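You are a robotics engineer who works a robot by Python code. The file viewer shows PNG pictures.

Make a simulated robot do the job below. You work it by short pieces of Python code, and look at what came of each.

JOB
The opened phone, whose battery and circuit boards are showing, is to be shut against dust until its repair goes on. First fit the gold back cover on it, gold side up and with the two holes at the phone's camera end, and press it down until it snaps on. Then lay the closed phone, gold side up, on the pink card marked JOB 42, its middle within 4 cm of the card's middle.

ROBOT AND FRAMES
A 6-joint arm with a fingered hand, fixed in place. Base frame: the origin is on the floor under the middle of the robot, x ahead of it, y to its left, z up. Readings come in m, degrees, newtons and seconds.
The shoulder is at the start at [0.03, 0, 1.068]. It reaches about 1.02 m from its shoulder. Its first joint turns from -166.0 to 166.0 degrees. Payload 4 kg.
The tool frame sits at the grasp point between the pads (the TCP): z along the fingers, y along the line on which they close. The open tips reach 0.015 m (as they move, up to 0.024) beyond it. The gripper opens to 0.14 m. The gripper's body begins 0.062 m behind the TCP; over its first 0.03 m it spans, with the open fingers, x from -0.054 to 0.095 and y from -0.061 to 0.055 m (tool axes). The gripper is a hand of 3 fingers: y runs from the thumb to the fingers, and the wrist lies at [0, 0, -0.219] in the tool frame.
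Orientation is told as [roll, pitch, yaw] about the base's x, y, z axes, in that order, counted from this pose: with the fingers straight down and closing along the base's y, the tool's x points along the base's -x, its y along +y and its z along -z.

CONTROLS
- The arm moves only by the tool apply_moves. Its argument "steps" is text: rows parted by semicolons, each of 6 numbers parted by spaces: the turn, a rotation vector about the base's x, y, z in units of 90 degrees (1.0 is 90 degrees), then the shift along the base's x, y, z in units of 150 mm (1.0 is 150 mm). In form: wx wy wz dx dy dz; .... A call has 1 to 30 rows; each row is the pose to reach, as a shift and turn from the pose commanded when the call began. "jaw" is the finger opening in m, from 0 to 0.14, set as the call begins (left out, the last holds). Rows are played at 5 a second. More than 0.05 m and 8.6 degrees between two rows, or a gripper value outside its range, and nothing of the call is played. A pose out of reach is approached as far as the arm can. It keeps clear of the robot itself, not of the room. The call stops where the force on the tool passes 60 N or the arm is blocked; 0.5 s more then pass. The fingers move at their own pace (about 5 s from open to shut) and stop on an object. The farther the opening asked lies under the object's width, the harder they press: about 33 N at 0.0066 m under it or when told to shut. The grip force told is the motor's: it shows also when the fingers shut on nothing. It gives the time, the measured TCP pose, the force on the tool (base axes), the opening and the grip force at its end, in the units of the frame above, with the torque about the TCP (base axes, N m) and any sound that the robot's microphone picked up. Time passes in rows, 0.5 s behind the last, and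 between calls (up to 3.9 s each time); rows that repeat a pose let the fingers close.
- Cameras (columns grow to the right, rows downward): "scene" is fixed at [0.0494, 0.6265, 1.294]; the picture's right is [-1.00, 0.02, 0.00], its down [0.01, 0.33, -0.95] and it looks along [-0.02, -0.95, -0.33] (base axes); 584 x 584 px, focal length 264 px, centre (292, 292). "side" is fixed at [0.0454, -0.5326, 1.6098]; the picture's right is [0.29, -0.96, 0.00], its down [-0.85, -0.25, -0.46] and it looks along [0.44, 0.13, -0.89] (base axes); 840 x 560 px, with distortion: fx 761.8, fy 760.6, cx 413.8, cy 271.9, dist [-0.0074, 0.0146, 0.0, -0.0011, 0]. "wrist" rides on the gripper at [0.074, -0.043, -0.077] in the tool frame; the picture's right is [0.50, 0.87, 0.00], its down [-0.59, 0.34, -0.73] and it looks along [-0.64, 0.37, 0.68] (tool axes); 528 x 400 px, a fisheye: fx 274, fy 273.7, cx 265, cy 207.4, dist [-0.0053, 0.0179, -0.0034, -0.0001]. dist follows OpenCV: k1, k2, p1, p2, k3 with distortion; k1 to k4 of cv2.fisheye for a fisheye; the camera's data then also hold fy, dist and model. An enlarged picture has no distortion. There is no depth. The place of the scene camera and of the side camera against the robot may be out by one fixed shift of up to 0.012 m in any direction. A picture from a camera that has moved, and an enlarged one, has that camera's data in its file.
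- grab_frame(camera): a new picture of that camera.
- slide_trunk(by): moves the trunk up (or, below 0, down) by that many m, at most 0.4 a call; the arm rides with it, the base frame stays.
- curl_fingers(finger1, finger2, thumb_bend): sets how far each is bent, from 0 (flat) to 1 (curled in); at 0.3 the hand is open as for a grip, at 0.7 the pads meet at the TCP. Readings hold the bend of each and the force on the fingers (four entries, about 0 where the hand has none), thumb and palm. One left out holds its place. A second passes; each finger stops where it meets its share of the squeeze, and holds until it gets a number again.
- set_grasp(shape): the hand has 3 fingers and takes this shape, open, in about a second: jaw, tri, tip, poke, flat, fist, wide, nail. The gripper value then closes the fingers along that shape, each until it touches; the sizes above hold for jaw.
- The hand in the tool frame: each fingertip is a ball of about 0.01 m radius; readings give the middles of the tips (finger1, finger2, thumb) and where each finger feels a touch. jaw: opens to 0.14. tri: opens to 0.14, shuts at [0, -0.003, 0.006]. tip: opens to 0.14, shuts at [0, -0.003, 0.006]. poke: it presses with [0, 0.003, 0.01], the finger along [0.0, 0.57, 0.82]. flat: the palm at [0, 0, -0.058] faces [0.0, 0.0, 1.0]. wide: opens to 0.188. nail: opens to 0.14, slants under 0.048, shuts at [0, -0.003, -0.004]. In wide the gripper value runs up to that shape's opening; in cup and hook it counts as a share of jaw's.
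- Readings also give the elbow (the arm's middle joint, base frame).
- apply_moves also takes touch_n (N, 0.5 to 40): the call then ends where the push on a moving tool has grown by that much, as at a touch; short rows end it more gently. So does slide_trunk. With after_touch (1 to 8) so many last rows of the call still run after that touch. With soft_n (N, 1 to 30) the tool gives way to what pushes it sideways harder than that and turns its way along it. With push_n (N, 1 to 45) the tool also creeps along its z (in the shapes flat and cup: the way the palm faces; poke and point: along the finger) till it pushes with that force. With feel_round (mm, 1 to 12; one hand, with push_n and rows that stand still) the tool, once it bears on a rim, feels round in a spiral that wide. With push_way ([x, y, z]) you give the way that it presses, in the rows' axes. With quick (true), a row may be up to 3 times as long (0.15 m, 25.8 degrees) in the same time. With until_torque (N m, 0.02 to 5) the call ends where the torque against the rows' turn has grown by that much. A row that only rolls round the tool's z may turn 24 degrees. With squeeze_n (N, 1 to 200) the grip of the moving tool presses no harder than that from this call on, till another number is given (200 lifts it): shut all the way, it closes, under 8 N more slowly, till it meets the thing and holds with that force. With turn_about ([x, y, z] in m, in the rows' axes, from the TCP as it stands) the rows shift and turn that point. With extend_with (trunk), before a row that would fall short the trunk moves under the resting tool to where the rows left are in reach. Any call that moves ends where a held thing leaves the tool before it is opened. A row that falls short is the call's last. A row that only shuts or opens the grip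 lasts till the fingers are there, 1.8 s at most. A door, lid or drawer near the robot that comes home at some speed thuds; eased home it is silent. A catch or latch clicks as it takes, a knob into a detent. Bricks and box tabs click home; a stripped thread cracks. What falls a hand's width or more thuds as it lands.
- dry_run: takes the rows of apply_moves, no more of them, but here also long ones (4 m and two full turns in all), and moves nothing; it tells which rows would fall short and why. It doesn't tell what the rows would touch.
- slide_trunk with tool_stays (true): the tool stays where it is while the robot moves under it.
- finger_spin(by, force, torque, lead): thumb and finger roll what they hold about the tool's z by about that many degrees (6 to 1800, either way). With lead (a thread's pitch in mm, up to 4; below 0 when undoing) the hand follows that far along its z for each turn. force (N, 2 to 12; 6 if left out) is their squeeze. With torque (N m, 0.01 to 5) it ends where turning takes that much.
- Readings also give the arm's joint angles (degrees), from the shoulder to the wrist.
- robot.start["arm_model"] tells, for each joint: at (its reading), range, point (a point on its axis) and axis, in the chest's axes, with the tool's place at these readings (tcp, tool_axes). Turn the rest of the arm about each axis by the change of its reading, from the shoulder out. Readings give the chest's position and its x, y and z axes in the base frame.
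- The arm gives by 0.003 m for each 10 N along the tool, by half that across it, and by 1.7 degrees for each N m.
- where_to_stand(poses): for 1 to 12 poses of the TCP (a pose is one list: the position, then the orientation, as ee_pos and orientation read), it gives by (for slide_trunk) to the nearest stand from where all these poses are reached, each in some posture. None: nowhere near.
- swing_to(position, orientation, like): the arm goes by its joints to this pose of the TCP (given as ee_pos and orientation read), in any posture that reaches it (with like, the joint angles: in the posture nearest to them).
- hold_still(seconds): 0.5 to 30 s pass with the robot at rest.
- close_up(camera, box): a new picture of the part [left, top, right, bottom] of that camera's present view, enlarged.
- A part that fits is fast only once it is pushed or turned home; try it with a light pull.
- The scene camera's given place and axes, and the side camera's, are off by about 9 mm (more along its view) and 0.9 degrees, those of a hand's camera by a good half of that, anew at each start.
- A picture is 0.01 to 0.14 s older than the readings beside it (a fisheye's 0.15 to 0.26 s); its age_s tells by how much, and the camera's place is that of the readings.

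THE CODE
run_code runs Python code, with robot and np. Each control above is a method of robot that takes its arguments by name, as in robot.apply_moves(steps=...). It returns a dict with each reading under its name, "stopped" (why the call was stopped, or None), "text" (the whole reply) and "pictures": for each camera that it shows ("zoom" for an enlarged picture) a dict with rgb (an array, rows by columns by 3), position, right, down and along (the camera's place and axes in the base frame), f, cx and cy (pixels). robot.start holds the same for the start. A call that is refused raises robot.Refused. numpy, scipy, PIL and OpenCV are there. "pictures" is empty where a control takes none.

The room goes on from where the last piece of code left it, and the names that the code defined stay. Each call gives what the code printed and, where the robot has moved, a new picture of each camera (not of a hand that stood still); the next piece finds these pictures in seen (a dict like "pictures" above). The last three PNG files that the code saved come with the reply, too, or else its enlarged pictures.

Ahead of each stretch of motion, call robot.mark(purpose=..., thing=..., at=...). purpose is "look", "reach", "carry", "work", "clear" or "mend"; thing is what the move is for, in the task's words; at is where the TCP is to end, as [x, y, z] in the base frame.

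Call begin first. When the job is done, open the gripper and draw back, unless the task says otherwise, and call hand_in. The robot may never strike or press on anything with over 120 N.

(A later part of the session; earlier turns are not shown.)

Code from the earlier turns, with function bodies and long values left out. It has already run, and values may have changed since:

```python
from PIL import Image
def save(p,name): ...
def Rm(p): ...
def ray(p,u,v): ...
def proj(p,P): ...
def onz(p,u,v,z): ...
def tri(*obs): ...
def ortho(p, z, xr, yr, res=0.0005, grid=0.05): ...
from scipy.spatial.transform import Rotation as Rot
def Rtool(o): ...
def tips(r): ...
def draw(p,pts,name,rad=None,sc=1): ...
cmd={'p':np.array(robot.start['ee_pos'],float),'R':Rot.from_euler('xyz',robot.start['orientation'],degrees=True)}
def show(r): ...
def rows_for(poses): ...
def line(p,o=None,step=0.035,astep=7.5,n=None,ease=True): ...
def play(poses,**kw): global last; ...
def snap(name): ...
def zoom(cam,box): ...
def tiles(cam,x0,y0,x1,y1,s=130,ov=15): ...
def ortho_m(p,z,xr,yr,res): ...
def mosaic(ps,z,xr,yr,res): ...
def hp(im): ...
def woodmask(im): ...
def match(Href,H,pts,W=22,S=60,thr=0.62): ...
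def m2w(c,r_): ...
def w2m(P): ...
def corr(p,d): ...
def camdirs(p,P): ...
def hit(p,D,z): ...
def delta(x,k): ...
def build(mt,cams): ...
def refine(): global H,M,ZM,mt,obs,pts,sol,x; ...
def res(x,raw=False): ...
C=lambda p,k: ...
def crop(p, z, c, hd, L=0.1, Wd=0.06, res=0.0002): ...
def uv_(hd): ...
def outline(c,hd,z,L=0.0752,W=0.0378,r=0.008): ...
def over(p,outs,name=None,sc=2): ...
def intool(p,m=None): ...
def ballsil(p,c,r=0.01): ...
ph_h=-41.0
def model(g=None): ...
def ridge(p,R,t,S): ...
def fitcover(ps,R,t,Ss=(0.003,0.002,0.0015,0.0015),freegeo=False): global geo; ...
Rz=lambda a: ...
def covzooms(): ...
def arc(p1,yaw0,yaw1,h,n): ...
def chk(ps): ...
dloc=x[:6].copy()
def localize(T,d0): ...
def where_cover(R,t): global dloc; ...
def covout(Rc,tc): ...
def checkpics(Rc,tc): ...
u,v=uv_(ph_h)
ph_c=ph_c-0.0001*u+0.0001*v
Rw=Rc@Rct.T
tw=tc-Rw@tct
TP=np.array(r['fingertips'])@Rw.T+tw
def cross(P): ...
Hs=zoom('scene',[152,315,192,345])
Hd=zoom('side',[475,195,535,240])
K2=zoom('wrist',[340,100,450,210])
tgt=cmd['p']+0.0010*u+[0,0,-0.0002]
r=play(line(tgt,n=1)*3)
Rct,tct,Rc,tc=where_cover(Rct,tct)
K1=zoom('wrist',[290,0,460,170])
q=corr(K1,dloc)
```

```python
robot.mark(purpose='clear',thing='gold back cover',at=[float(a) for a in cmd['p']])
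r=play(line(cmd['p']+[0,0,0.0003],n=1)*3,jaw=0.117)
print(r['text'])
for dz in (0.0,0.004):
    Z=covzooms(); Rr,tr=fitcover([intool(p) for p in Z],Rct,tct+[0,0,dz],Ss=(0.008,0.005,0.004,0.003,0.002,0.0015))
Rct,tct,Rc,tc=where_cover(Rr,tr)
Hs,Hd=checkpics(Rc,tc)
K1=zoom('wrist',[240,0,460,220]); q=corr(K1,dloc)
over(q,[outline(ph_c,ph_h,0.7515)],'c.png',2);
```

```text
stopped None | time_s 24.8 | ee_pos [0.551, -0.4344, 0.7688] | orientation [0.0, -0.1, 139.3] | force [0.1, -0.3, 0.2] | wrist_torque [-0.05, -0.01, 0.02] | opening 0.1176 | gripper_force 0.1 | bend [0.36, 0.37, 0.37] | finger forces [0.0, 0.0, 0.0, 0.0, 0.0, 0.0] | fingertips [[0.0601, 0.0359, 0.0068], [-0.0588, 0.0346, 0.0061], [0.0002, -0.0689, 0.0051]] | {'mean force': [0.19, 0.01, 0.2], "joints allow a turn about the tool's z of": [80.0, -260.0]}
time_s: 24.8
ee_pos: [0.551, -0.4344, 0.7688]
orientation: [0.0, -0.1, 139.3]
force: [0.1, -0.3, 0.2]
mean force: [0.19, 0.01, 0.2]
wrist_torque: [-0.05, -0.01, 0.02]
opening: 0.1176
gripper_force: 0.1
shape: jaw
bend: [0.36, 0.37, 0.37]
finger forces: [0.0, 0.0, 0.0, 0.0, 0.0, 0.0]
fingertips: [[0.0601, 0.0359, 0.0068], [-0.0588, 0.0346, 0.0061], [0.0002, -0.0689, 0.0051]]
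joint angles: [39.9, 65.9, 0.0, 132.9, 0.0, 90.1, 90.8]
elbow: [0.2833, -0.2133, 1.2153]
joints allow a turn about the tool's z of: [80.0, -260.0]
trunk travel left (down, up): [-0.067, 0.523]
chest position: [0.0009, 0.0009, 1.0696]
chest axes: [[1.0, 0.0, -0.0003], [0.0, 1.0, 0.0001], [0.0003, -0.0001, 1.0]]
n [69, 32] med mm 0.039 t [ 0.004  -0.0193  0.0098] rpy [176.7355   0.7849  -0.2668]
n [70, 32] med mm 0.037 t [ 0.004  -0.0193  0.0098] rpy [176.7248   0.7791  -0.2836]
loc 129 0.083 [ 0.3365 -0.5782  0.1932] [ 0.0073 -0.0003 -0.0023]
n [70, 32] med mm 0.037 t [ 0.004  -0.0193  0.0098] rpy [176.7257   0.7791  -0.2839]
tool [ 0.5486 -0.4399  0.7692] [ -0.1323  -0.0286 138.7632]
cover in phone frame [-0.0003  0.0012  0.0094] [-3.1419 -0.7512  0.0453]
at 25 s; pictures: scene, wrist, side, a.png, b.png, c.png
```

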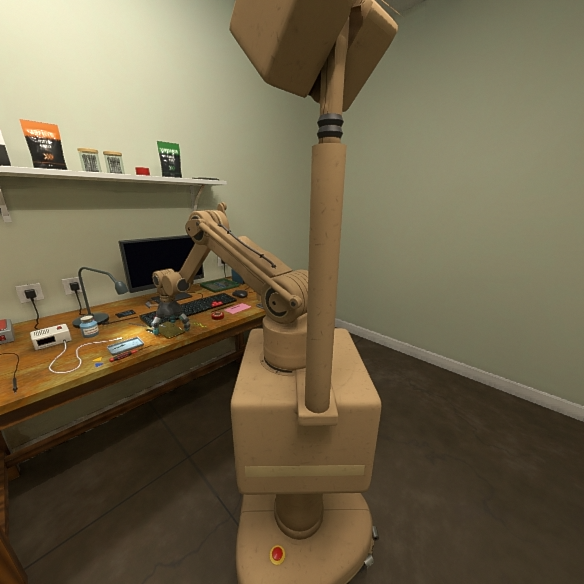

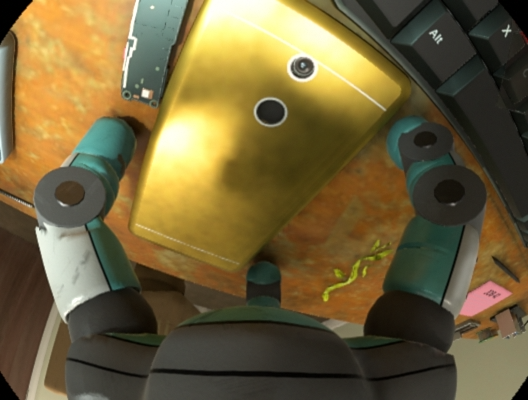

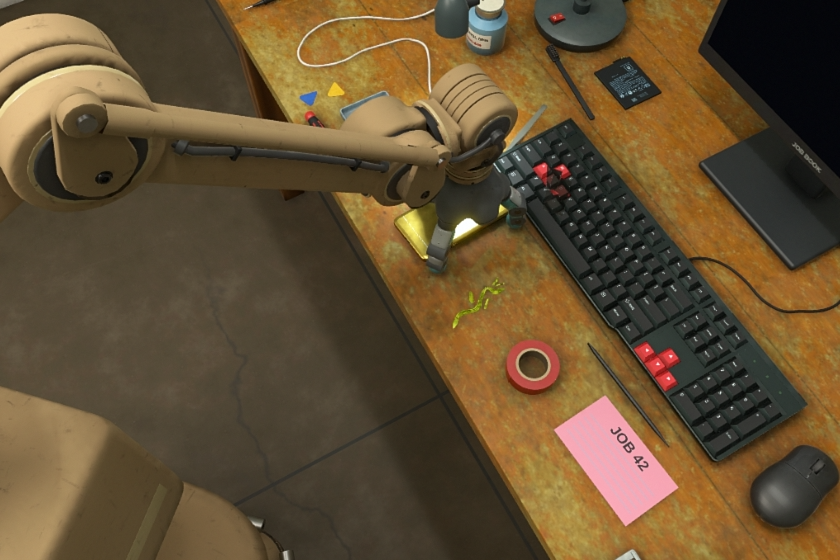

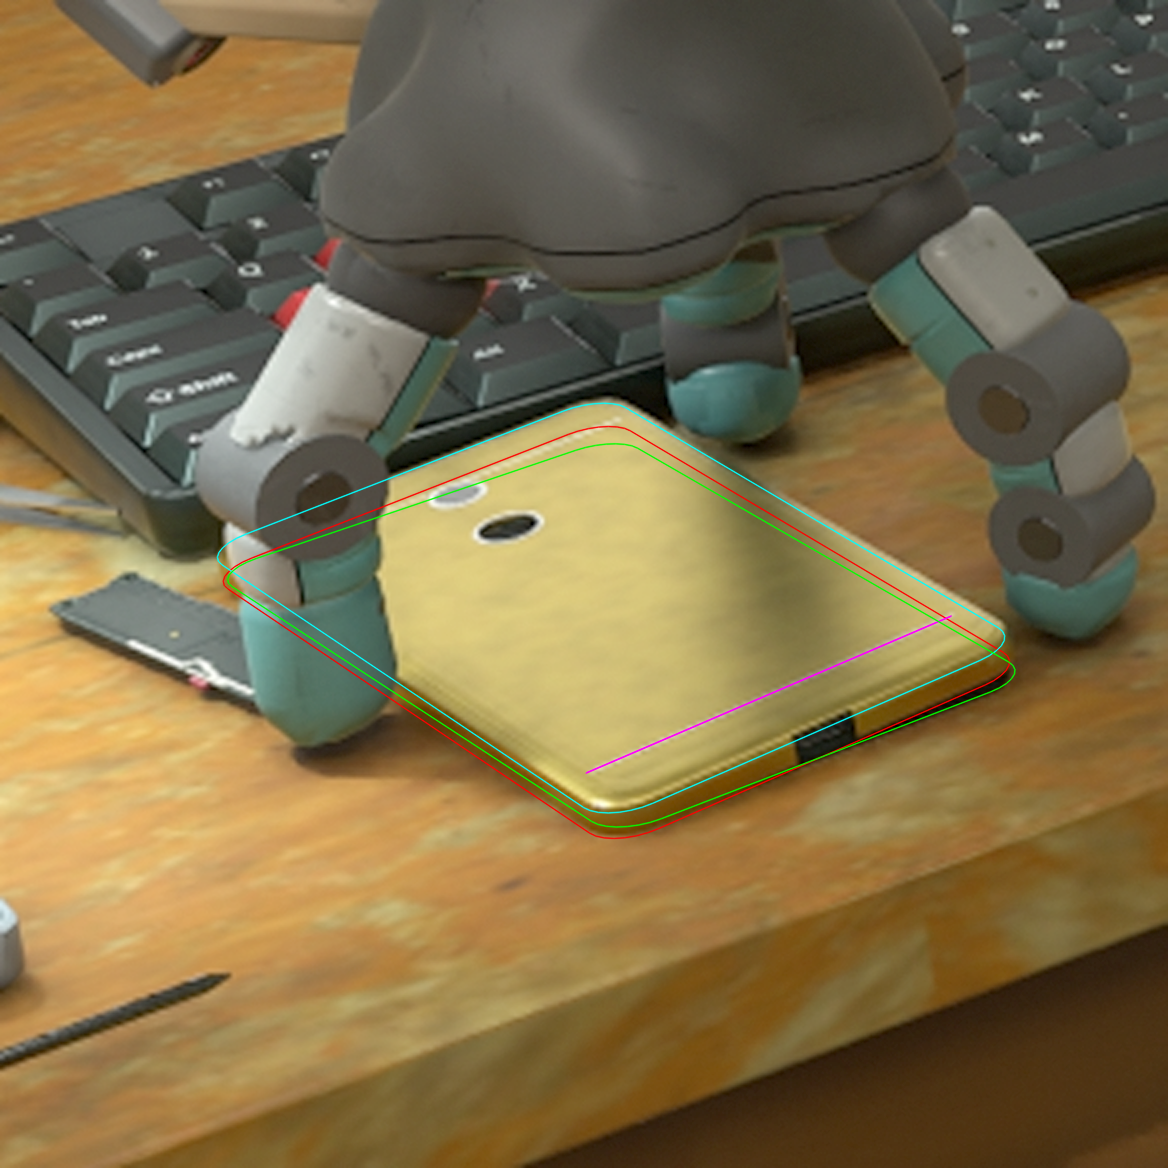

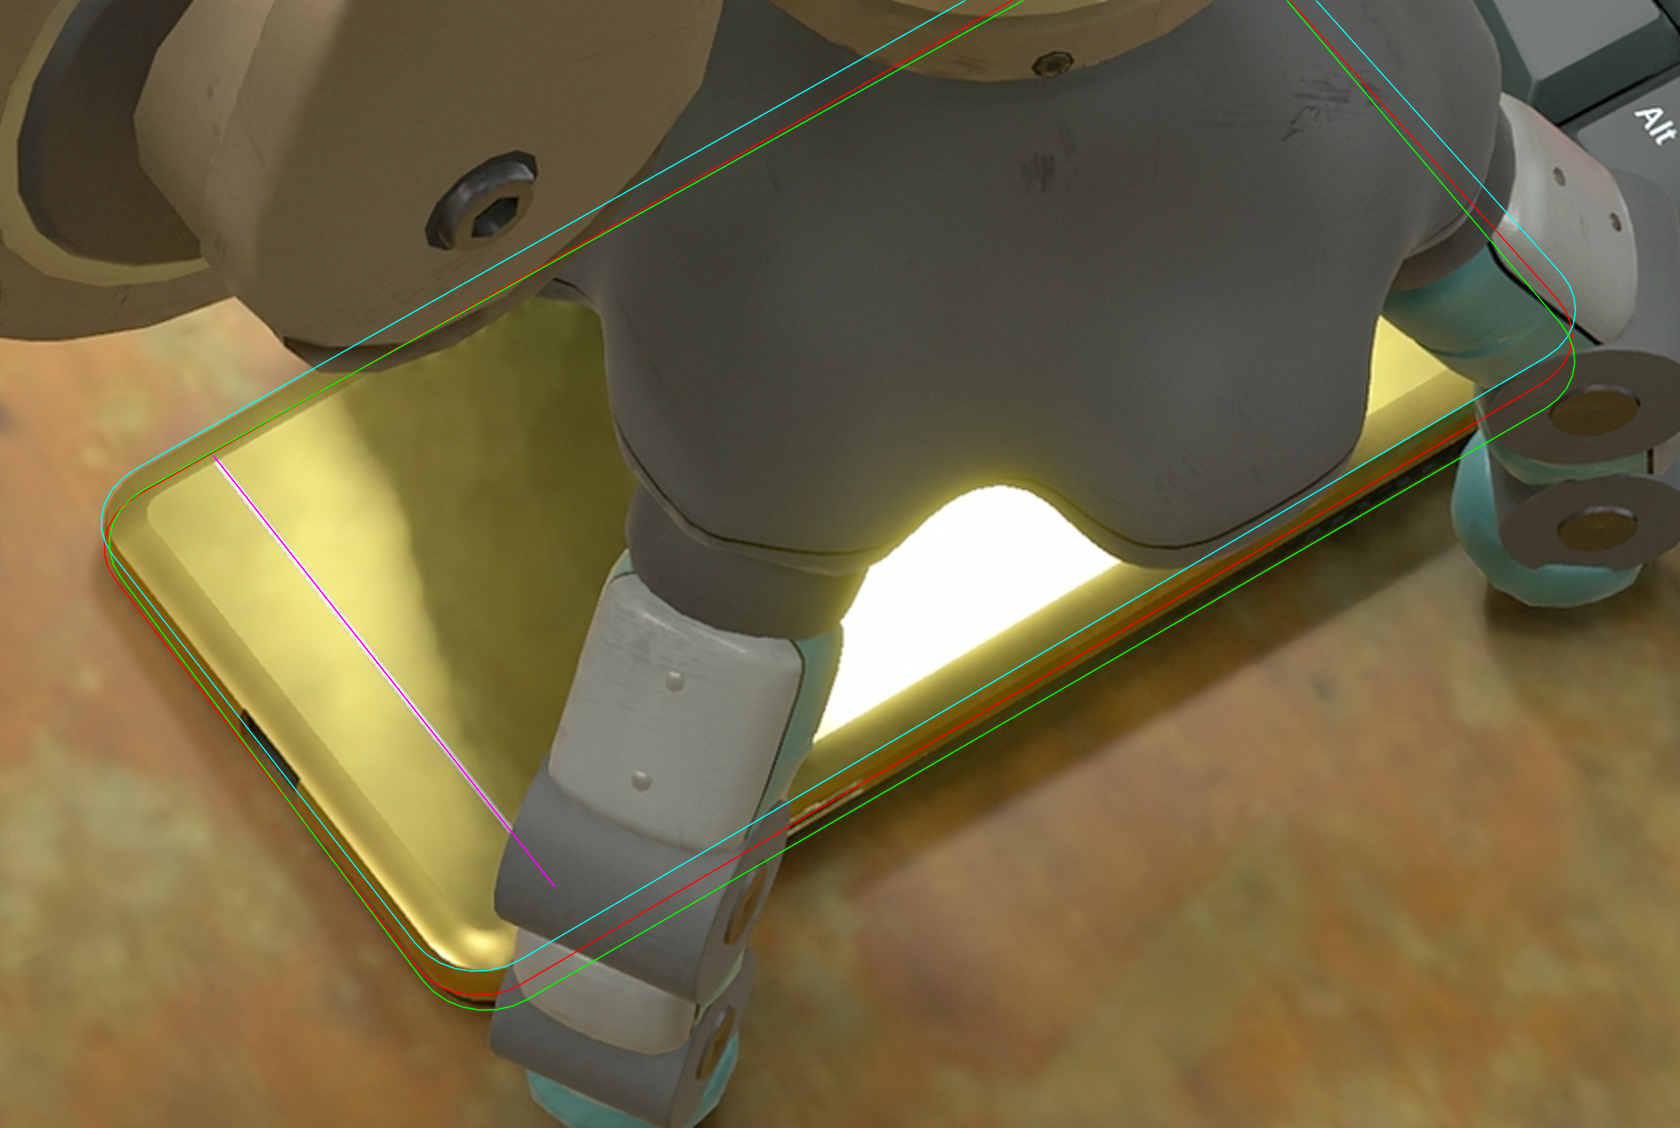

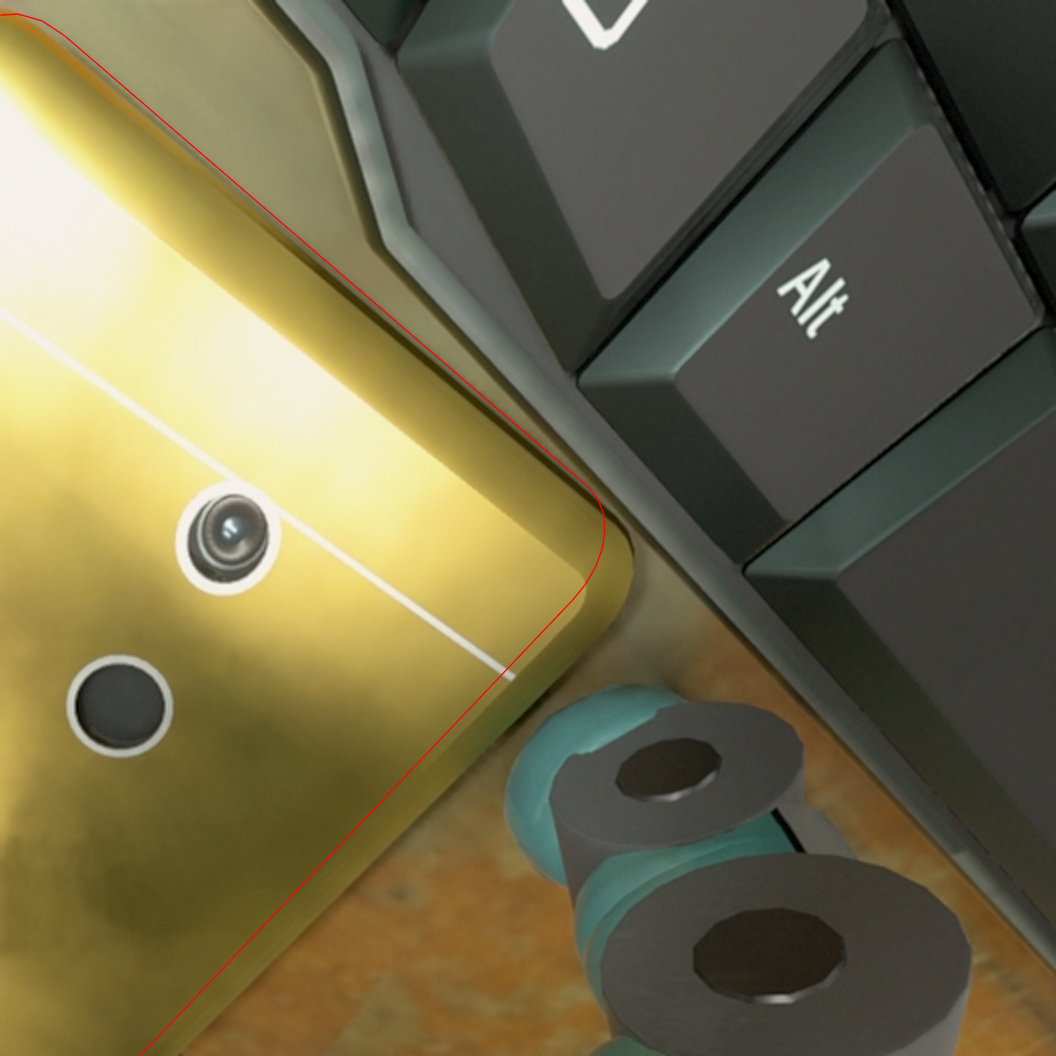

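```python
off=np.array([0.551,-0.4344,0.7688])-np.array([0.5486,-0.4399,0.7692])
cmd['p']=np.array([0.551,-0.4344,0.7688]); p_rel=cmd['p'].copy()
pp=p_rel+0.0055*u+0.013*v
robot.mark(purpose='reach',thing='gold back cover',at=[float(pp[0]),float(pp[1]),0.778])
r=play(line(p_rel+[0,0,0.018],n=2))
r=play(line(pp+[0,0,0.016],n=11),jaw=0.04,squeeze_n=200)
Rct,tct,Rc,tc=where_cover(Rct,tct+[-0.0055,0.013,0.016])
Hs=zoom('scene',[143,305,191,353]); over(C(Hs,'scene'),[],'a.png',2);
```

```text
stopped None | time_s 25.7 | ee_pos [0.5521, -0.4343, 0.7871] | orientation [0.0, -0.1, 139.3] | force [-0.3, 0.0, 0.5] | wrist_torque [-0.02, 0.01, -0.03] | opening 0.1176 | gripper_force 0.0 | bend [0.36, 0.37, 0.37] | finger forces [0.0, 0.0, 0.0, 0.0, 0.0, 0.0] | fingertips [[0.0601, 0.0359, 0.0068], [-0.0588, 0.0346, 0.0061], [0.0002, -0.0689, 0.0051]] | {"joints allow a turn about the tool's z of": [80.0, -260.0]}
stopped None | time_s 29.6 | ee_pos [0.5626, -0.4285, 0.784] | orientation [0.0, -0.1, 139.3] | force [0.4, 0.2, 0.0] | wrist_torque [0.02, -0.01, -0.03] | opening 0.0396 | gripper_force 0.1 | bend [0.59, 0.59, 0.59] | finger forces [0.0, 0.0, 0.0, 0.0, 0.0, 0.0] | fingertips [[0.0261, 0.0147, 0.0056], [-0.0259, 0.0149, 0.0052], [-0.0006, -0.0303, 0.0065]] | {"joints allow a turn about the tool's z of": [80.0, -260.0]}
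loc 187 0.057 [ 0.2955 -0.5129  0.2466] [ 0.0084  0.0005 -0.0023]
n [71, 23] med mm 0.041 t [-0.0013 -0.0079  0.0265] rpy [176.7609   0.7975  -0.299 ]
tool [ 0.5602 -0.4349  0.7859] [ -0.1334  -0.0245 138.7412]
cover in phone frame [-0.0002  0.0012  0.0095] [-3.1055 -0.7737  0.0384]
at 30 s; pictures: scene, wrist, side, a.png
```

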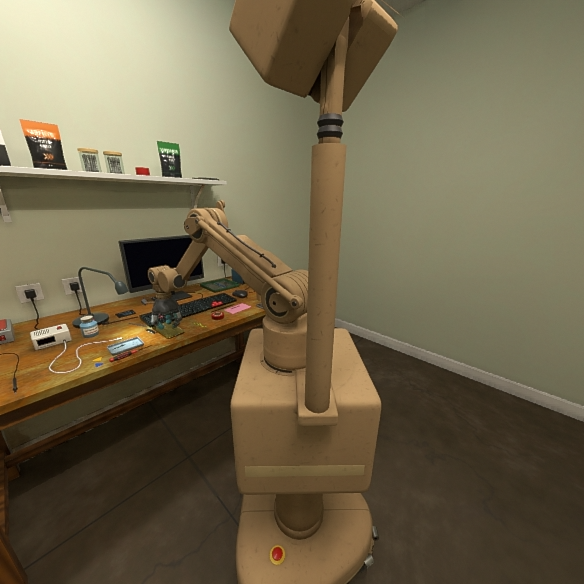

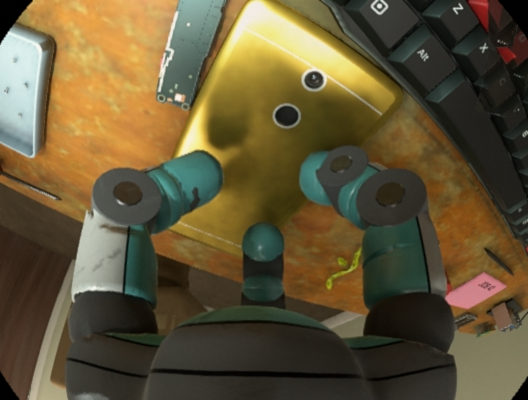

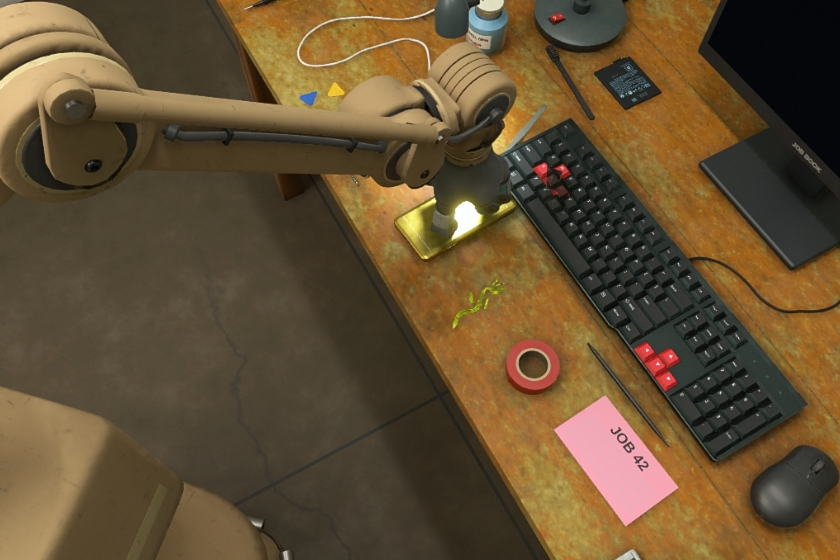

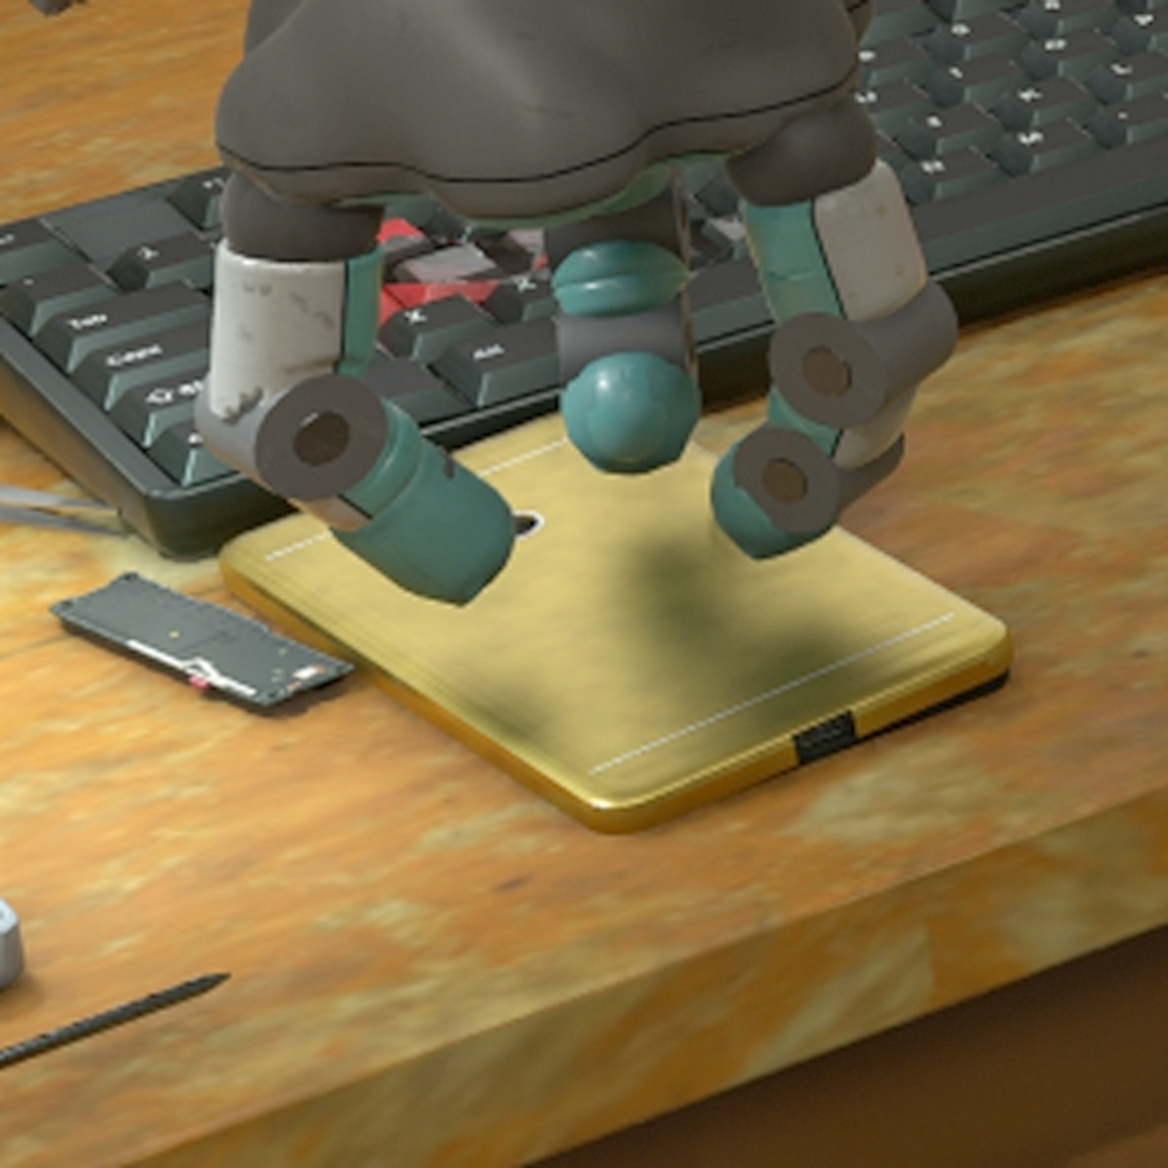

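```python
p0=cmd['p'].copy();R_=cmd['R']
robot.mark(purpose='work',thing='gold back cover',at=[float(p0[0]),float(p0[1]),0.774])
ps=[(p0+[0,0,-d]-0.0008*v*np.clip((d-0.007)/0.003,0,1),R_) for d in [0.003,0.006]+list(np.arange(0.0075,0.0226,0.0015))]
r=play(ps,touch_n=20); print(r['text'])
dz=p0[2]-r['ee_pos'][2]
Rct,tct,Rc,tc=where_cover(Rot.from_euler('x',179,degrees=True).as_matrix(),tct+[0,0,-dz+0.001])
Hs=zoom('scene',[143,305,191,353]); over(C(Hs,'scene'),[],'a.png',2);
```

```text
stopped stopped in row 11: the force on the tool changed by as much as was asked; the commanded pose now lies on the row's line, as far along as the tool got | time_s 32.4 | ee_pos [0.5618, -0.4297, 0.7767] | orientation [-0.5, 0.3, 139.2] | force [0.9, 0.0, 5.2] | wrist_torque [0.07, -0.07, 0.0] | opening 0.0392 | gripper_force 0.1 | bend [0.58, 0.59, 0.59] | finger forces [0.8, 1.0, 0.1, 0.1, 3.4, 0.0] | fingertips [[0.0275, 0.0148, 0.0063], [-0.0258, 0.0146, 0.0065], [0.0002, -0.0316, 0.0055]] | {'touch': [[0.0214, 0.0192, 0.018], [-0.0215, 0.0167, 0.0167], [-0.0029, -0.0311, 0.0175]], "joints allow a turn about the tool's z of": [80.0, -260.0], 'heard': 'snap', 'stopped in row 11': "the force on the tool changed by as much as was asked; the commanded pose now lies on the row's line, as far along as the tool got"}
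time_s: 32.4
ee_pos: [0.5618, -0.4297, 0.7767]
orientation: [-0.5, 0.3, 139.2]
force: [0.9, 0.0, 5.2]
wrist_torque: [0.07, -0.07, 0.0]
opening: 0.0392
gripper_force: 0.1
shape: jaw
bend: [0.58, 0.59, 0.59]
finger forces: [0.8, 1.0, 0.1, 0.1, 3.4, 0.0]
fingertips: [[0.0275, 0.0148, 0.0063], [-0.0258, 0.0146, 0.0065], [0.0002, -0.0316, 0.0055]]
touch: [[0.0214, 0.0192, 0.018], [-0.0215, 0.0167, 0.0167], [-0.0029, -0.0311, 0.0175]]
joint angles: [39.0, 65.4, 0.0, 131.8, 0.5, 89.7, 91.7]
elbow: [0.2857, -0.2104, 1.2185]
joints allow a turn about the tool's z of: [80.0, -260.0]
trunk travel left (down, up): [-0.068, 0.522]
chest position: [0.0007, 0.0011, 1.0696]
chest axes: [[1.0, 0.0, -0.0001], [0.0, 1.0, 0.0], [0.0001, 0.0, 1.0]]
heard: snap
stopped in row 11: the force on the tool changed by as much as was asked; the commanded pose now lies on the row's line, as far along as the tool got
loc 181 0.052 [ 0.2567 -0.597   0.3098] [ 0.0082  0.001  -0.003 ]
n [71, 27] med mm 0.04 t [-0.0006 -0.0061  0.0184] rpy [179.4204  -0.2582  -0.0436]
tool [ 0.5598 -0.4337  0.777 ] [ -0.6294   0.3763 138.6467]
cover in phone frame [-0.0004  0.0002  0.0086] [ 0.0495 -0.1187 -0.3069]
at 32 s; pictures: scene, wrist, side, a.png
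```

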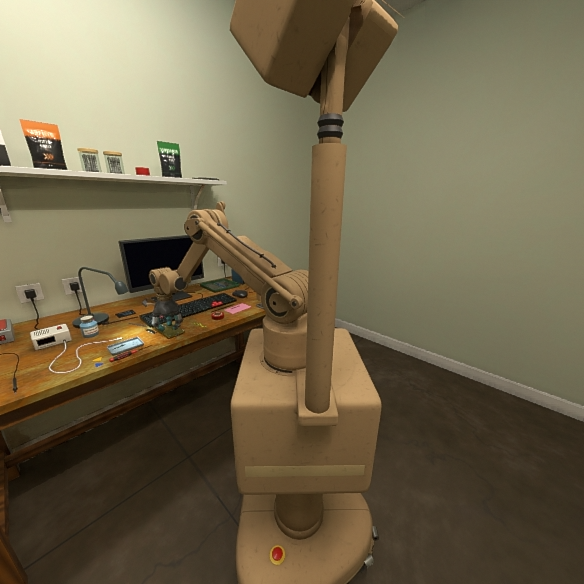

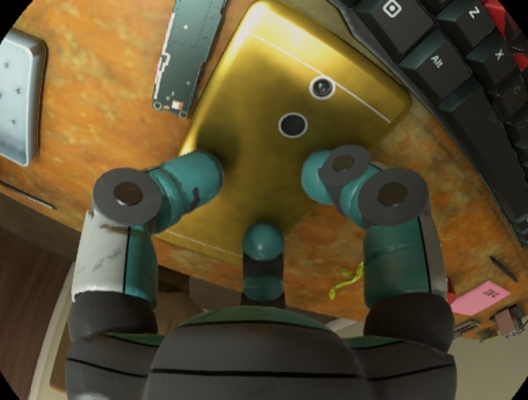

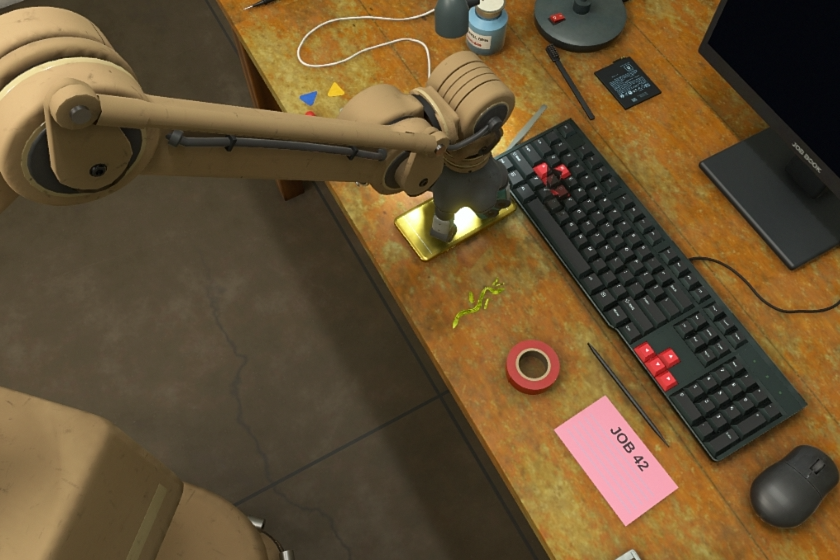

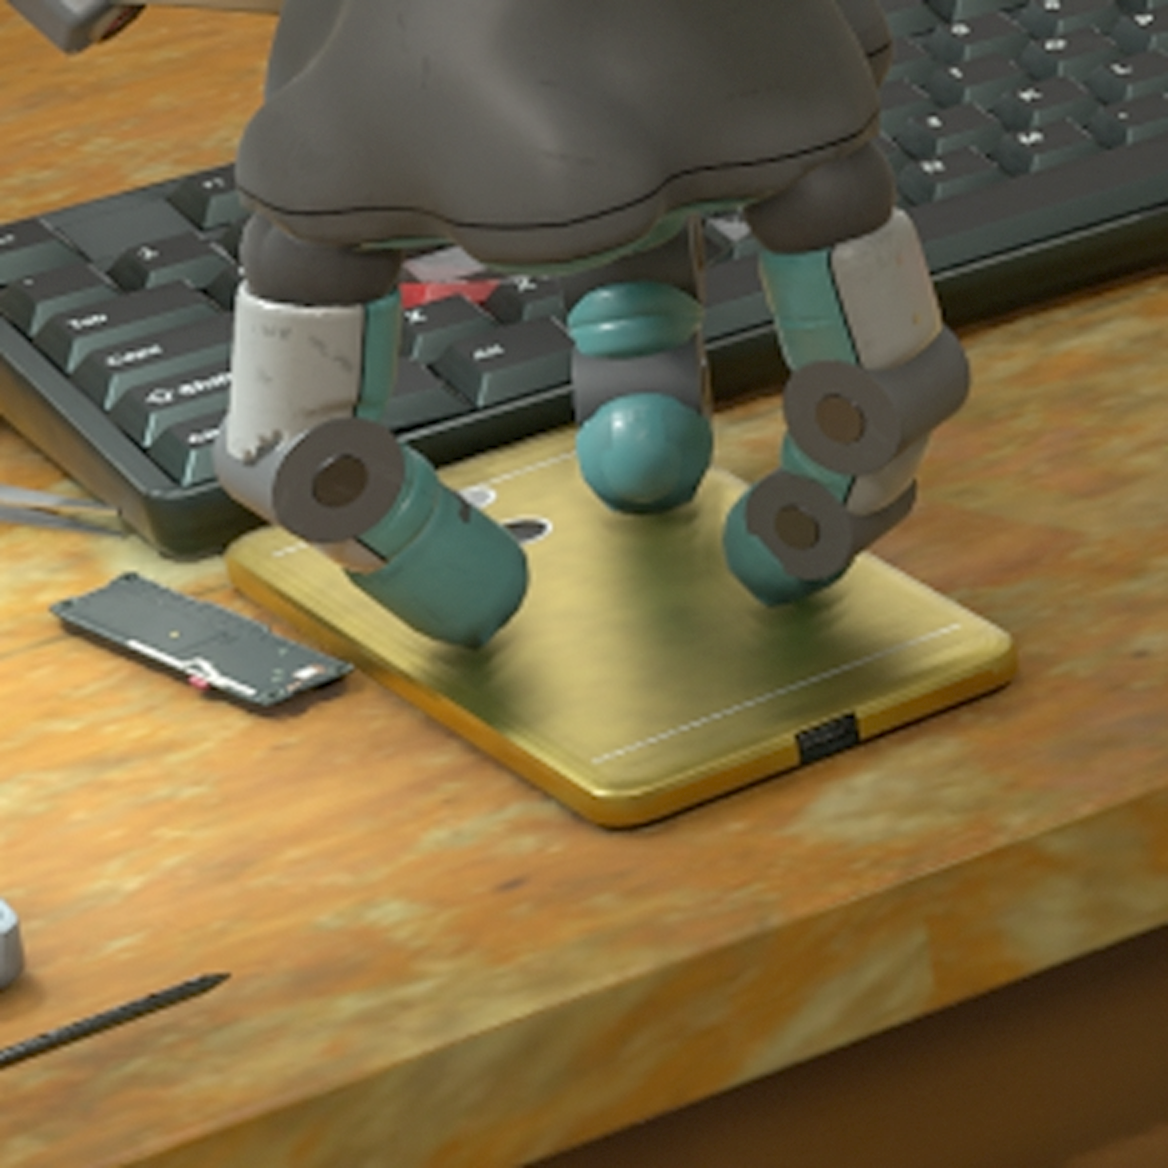

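```python
cmd['p']=np.array([*(p0-0.0008*v)[:2],0.776])
pg=p_rel+0.0005*u+0.001*v
robot.mark(purpose='reach',thing='closed phone',at=[float(pg[0]),float(pg[1]),0.768])
r=play(line(cmd['p']+[0,0,0.008],n=1))
r=play(line([pg[0],pg[1],0.783],[0,0,139.3],n=11),jaw=0.119)
Rct,tct,Rc,tc=where_cover(Rot.from_euler('x',180,degrees=True).as_matrix(),np.array([0.004,-0.017,0.025]))
print('tips in cover frame',(np.array(r['fingertips'])-tct)@Rct)
Sc=zoom('side',[480,320,740,550]); q=C(Sc,'side')
Image.fromarray(ortho(q,0.75,(0.18,0.46),(-0.80,-0.52),0.00035,0.02)).save('a.png')
```

```text
stopped None | time_s 32.9 | ee_pos [0.561, -0.4288, 0.7825] | orientation [-0.3, 0.0, 139.1] | force [0.0, 0.5, -0.3] | wrist_torque [0.0, 0.0, 0.01] | opening 0.0386 | gripper_force 0.0 | bend [0.58, 0.58, 0.59] | finger forces [0.1, 0.0, 0.0, 0.1, 0.0, 0.0] | fingertips [[0.0275, 0.0148, 0.0063], [-0.0258, 0.0146, 0.0065], [0.0002, -0.0316, 0.0055]] | {"joints allow a turn about the tool's z of": [80.0, -260.0]}
stopped None | time_s 36.8 | ee_pos [0.5511, -0.435, 0.7824] | orientation [-0.3, 0.0, 139.1] | force [-0.3, 0.7, -0.3] | wrist_torque [0.02, 0.01, 0.03] | opening 0.1214 | gripper_force 0.0 | bend [0.36, 0.36, 0.35] | finger forces [0.1, 0.0, 0.0, 0.0, 0.1, 0.0] | fingertips [[0.0611, 0.0349, 0.0061], [-0.061, 0.0352, 0.006], [0.0005, -0.0703, 0.0066]] | {"joints allow a turn about the tool's z of": [80.0, -260.0]}
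loc 149 0.07 [ 0.2875 -0.5817  0.24  ] [ 0.0053 -0.0006 -0.0025]
n [71, 32] med mm 0.034 t [ 0.0035 -0.018   0.0239] rpy [179.8057   0.0944  -0.0242]
tool [ 0.549  -0.4399  0.7823] [ -0.3251  -0.0491 138.6642]
cover in phone frame [-0.0005  0.0002  0.0085] [ 0.1309 -0.0453 -0.3121]
tips in cover frame [[ 0.0576 -0.053   0.0175]
 [-0.0645 -0.0532  0.0178]
 [-0.0029  0.0522  0.0175]]
at 37 s; pictures: scene, wrist, side, a.png
```

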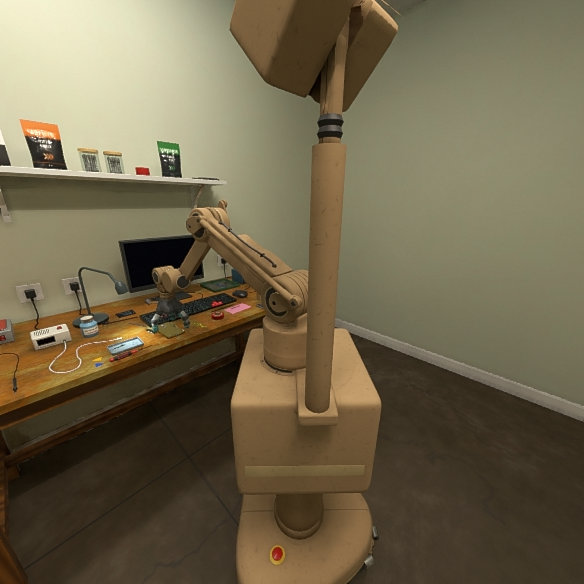

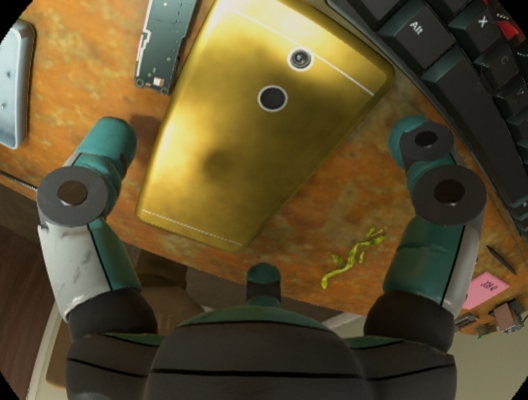

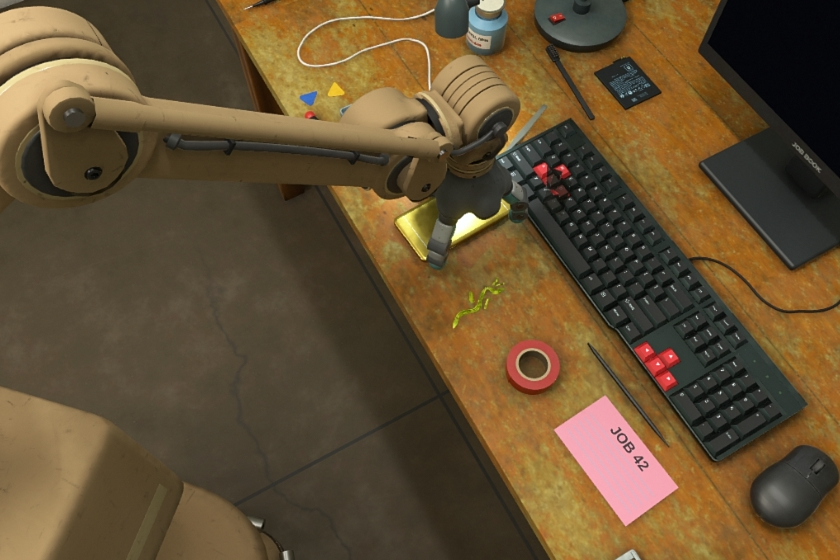

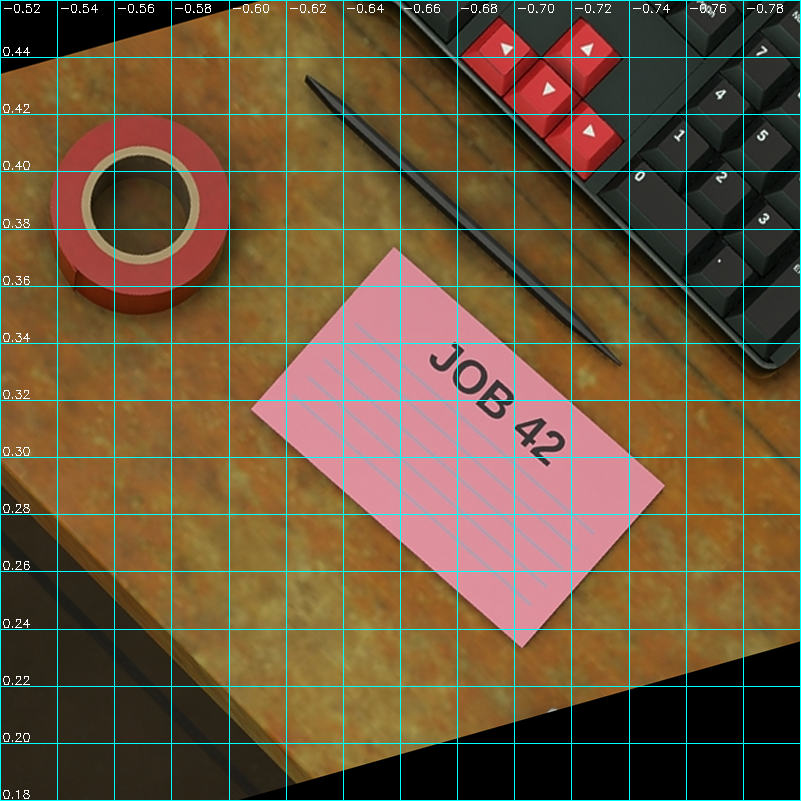

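```python
tgt=cmd['p']+[0,0,-0.0147]+0.0005*v-0.0005*u
robot.mark(purpose='reach',thing='closed phone',at=[float(a) for a in tgt])
r=play(line(tgt,[0.8,0,139.3],n=5),touch_n=4)
cmd['p']=tgt;cmd['R']=Rot.from_euler('xyz',[0.8,0,139.3],degrees=True)
r=play(line(tgt,n=5),jaw=0.085,squeeze_n=15)
Rct,tct,Rc,tc=where_cover(Rct,tct+[0,0,-0.0145])
Hs=zoom('scene',[143,305,191,353]); over(C(Hs,'scene'),[],'a.png',2);
```

```text
stopped stopped in row 5: the force on the tool changed by as much as was asked; the commanded pose now lies on the row's line, as far along as the tool got | time_s 38.5 | ee_pos [0.5492, -0.4335, 0.7682] | orientation [0.7, -0.1, 139.2] | force [-1.3, -1.3, 7.4] | wrist_torque [-0.18, 0.09, 0.02] | opening 0.1119 | gripper_force 10.8 | bend [0.41, 0.41, 0.38] | finger forces [5.3, 4.9, 0.0, 0.0, 3.6, 0.0] | fingertips [[0.0517, 0.0299, 0.0065], [-0.0532, 0.0305, 0.0068], [0.0, -0.0627, 0.0071]] | {'touch': [[0.0545, 0.0243, 0.0156], [-0.055, 0.0247, 0.015], [-0.0001, -0.0547, 0.0107]], "joints allow a turn about the tool's z of": [80.0, -260.0], 'stopped in row 5': "the force on the tool changed by as much as was asked; the commanded pose now lies on the row's line, as far along as the tool got"}
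stopped None | time_s 39.8 | ee_pos [0.5502, -0.4349, 0.7682] | orientation [0.9, 0.0, 139.3] | force [0.0, -1.0, 5.7] | wrist_torque [-0.06, 0.08, 0.0] | opening 0.1023 | gripper_force 4.8 | bend [0.42, 0.42, 0.4] | finger forces [4.4, 4.2, 0.0, 0.1, 5.1, 0.0] | fingertips [[0.0511, 0.0286, 0.0059], [-0.0514, 0.0288, 0.0057], [0.0009, -0.0633, 0.0058]] | {'mean force': [-0.92, -1.3, 5.59], 'touch': [[0.0518, 0.0233, 0.0123], [-0.052, 0.023, 0.0115], [0.0002, -0.0558, 0.009]], "joints allow a turn about the tool's z of": [80.0, -260.0]}
loc 136 0.072 [ 0.3808 -0.623   0.178 ] [ 0.0072  0.0006 -0.0027]
n [71, 32] med mm 0.033 t [ 0.0045 -0.0172  0.0101] rpy [-179.0751    0.0625   -0.1722]
tool [ 0.548  -0.4395  0.7689] [  0.7852   0.0163 138.6929]
cover in phone frame [-0.0005 -0.0012  0.0085] [ 0.1397 -0.0764 -0.134 ]
at 40 s; pictures: scene, wrist, side, a.png
```

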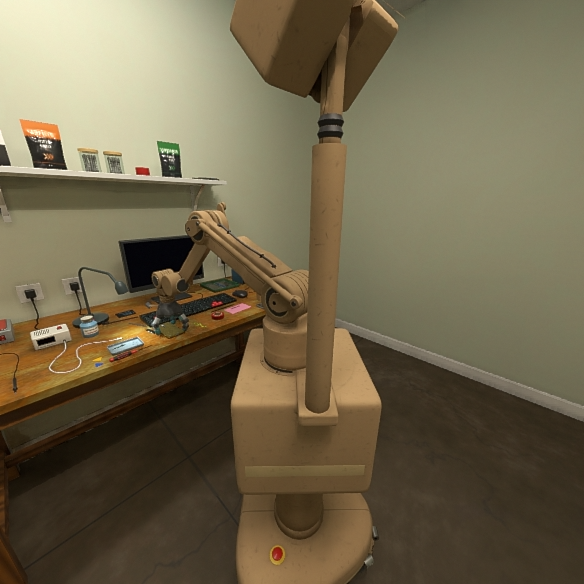

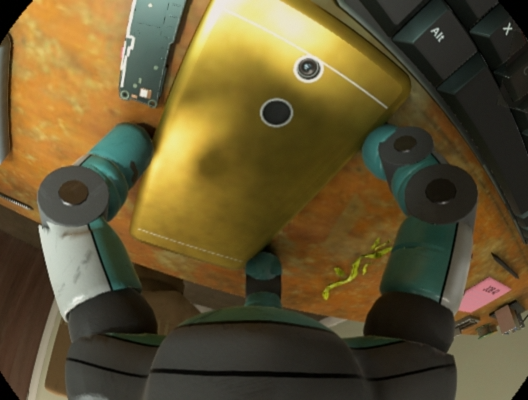

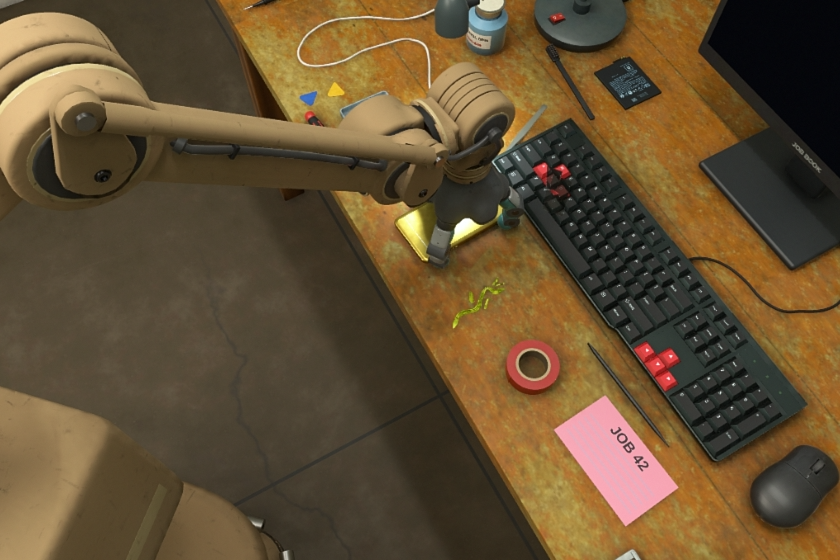

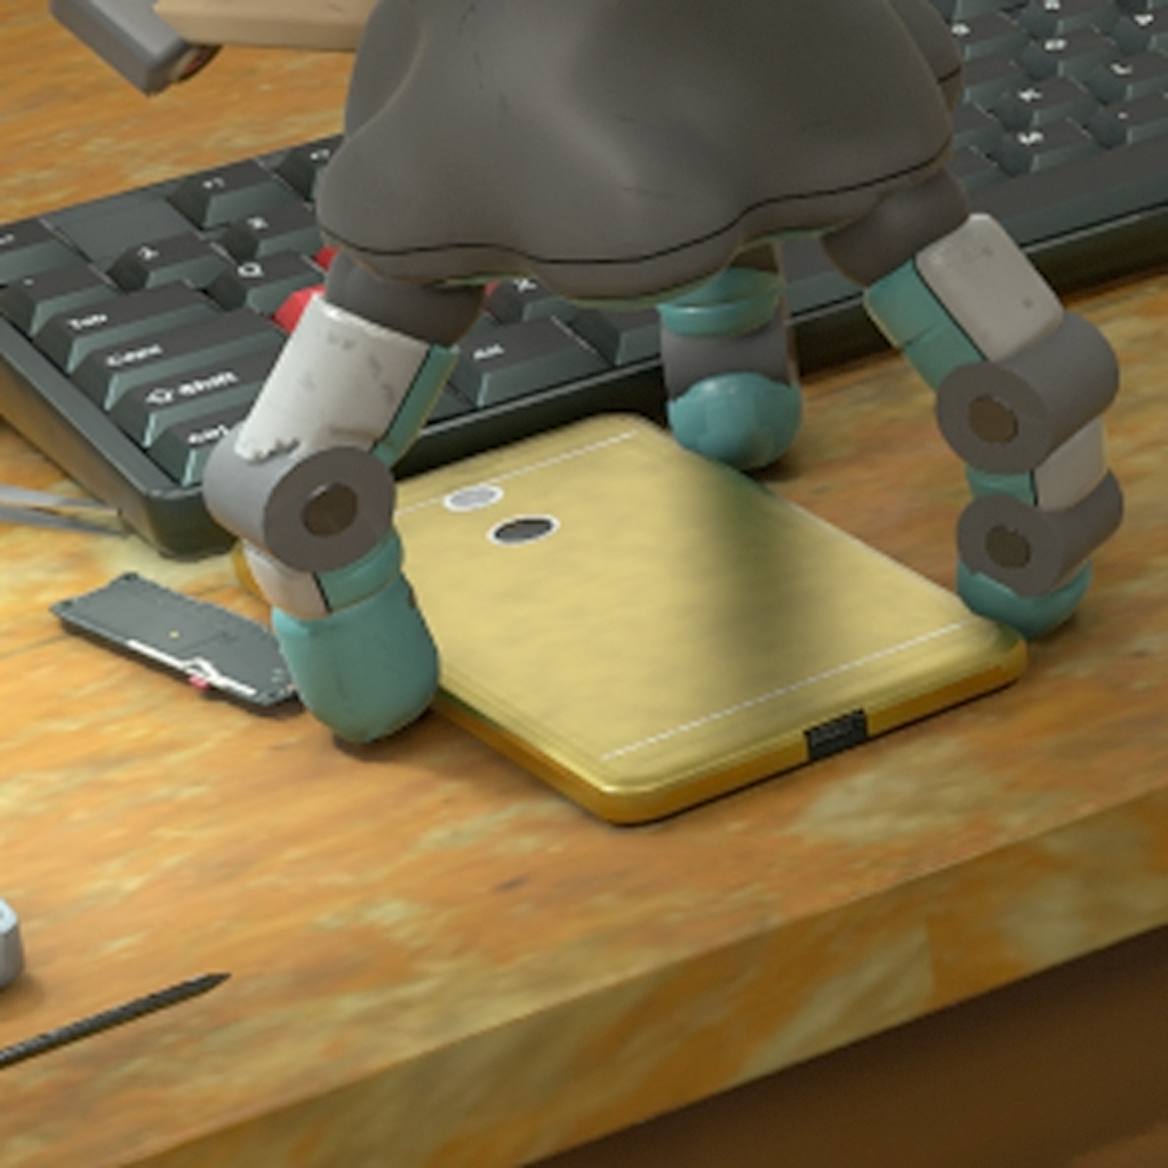

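```python
robot.mark(purpose='carry',thing='closed phone',at=[0.304,-0.683,0.769])
p0=cmd['p'].copy();R_=cmd['R']
ps=[(p0-a*u+[0,0,b],R_) for a,b in [(0.0005,0.0015),(0.002,0.003),(0.004,0.005),(0.006,0.008),(0.008,0.011)]]
r=play(ps)
Rct,tct,Rc,tc=where_cover(Rct,tct)
Hs=zoom('scene',[143,305,191,353]); over(C(Hs,'scene'),[],'a.png',2);
```

```text
stopped stopped in row 5: the held thing left the tool; the commanded pose is now the measured one | time_s 41.3 | ee_pos [0.5452, -0.4277, 0.7776] | orientation [0.8, -0.1, 139.3] | force [-0.3, -0.3, -0.6] | wrist_torque [-0.01, 0.04, 0.0] | opening 0.0828 | gripper_force 0.0 | bend [0.47, 0.46, 0.46] | finger forces [0.0, 0.0, 0.0, 0.0, 0.1, 0.0] | fingertips [[0.045, 0.0253, 0.006], [-0.0442, 0.0262, 0.0064], [-0.0002, -0.0511, 0.0052]] | {"joints allow a turn about the tool's z of": [80.0, -260.0], 'stopped in row 5': 'the held thing left the tool; the commanded pose is now the measured one'}
loc 154 0.066 [ 0.3528 -0.6102  0.22  ] [ 0.0058 -0.0001 -0.003 ]
n [12, 0] med mm 0.054 t [ 0.051  -0.0285 -0.0267] rpy [172.3583  59.3517 -20.0377]
tool [ 0.5433 -0.4332  0.778 ] [  0.6293   0.0003 138.6897]
cover in phone frame [0.0384 0.0119 0.0545] [ -8.7943 -59.1313  20.7179]
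at 41 s; pictures: scene, wrist, side, a.png
```

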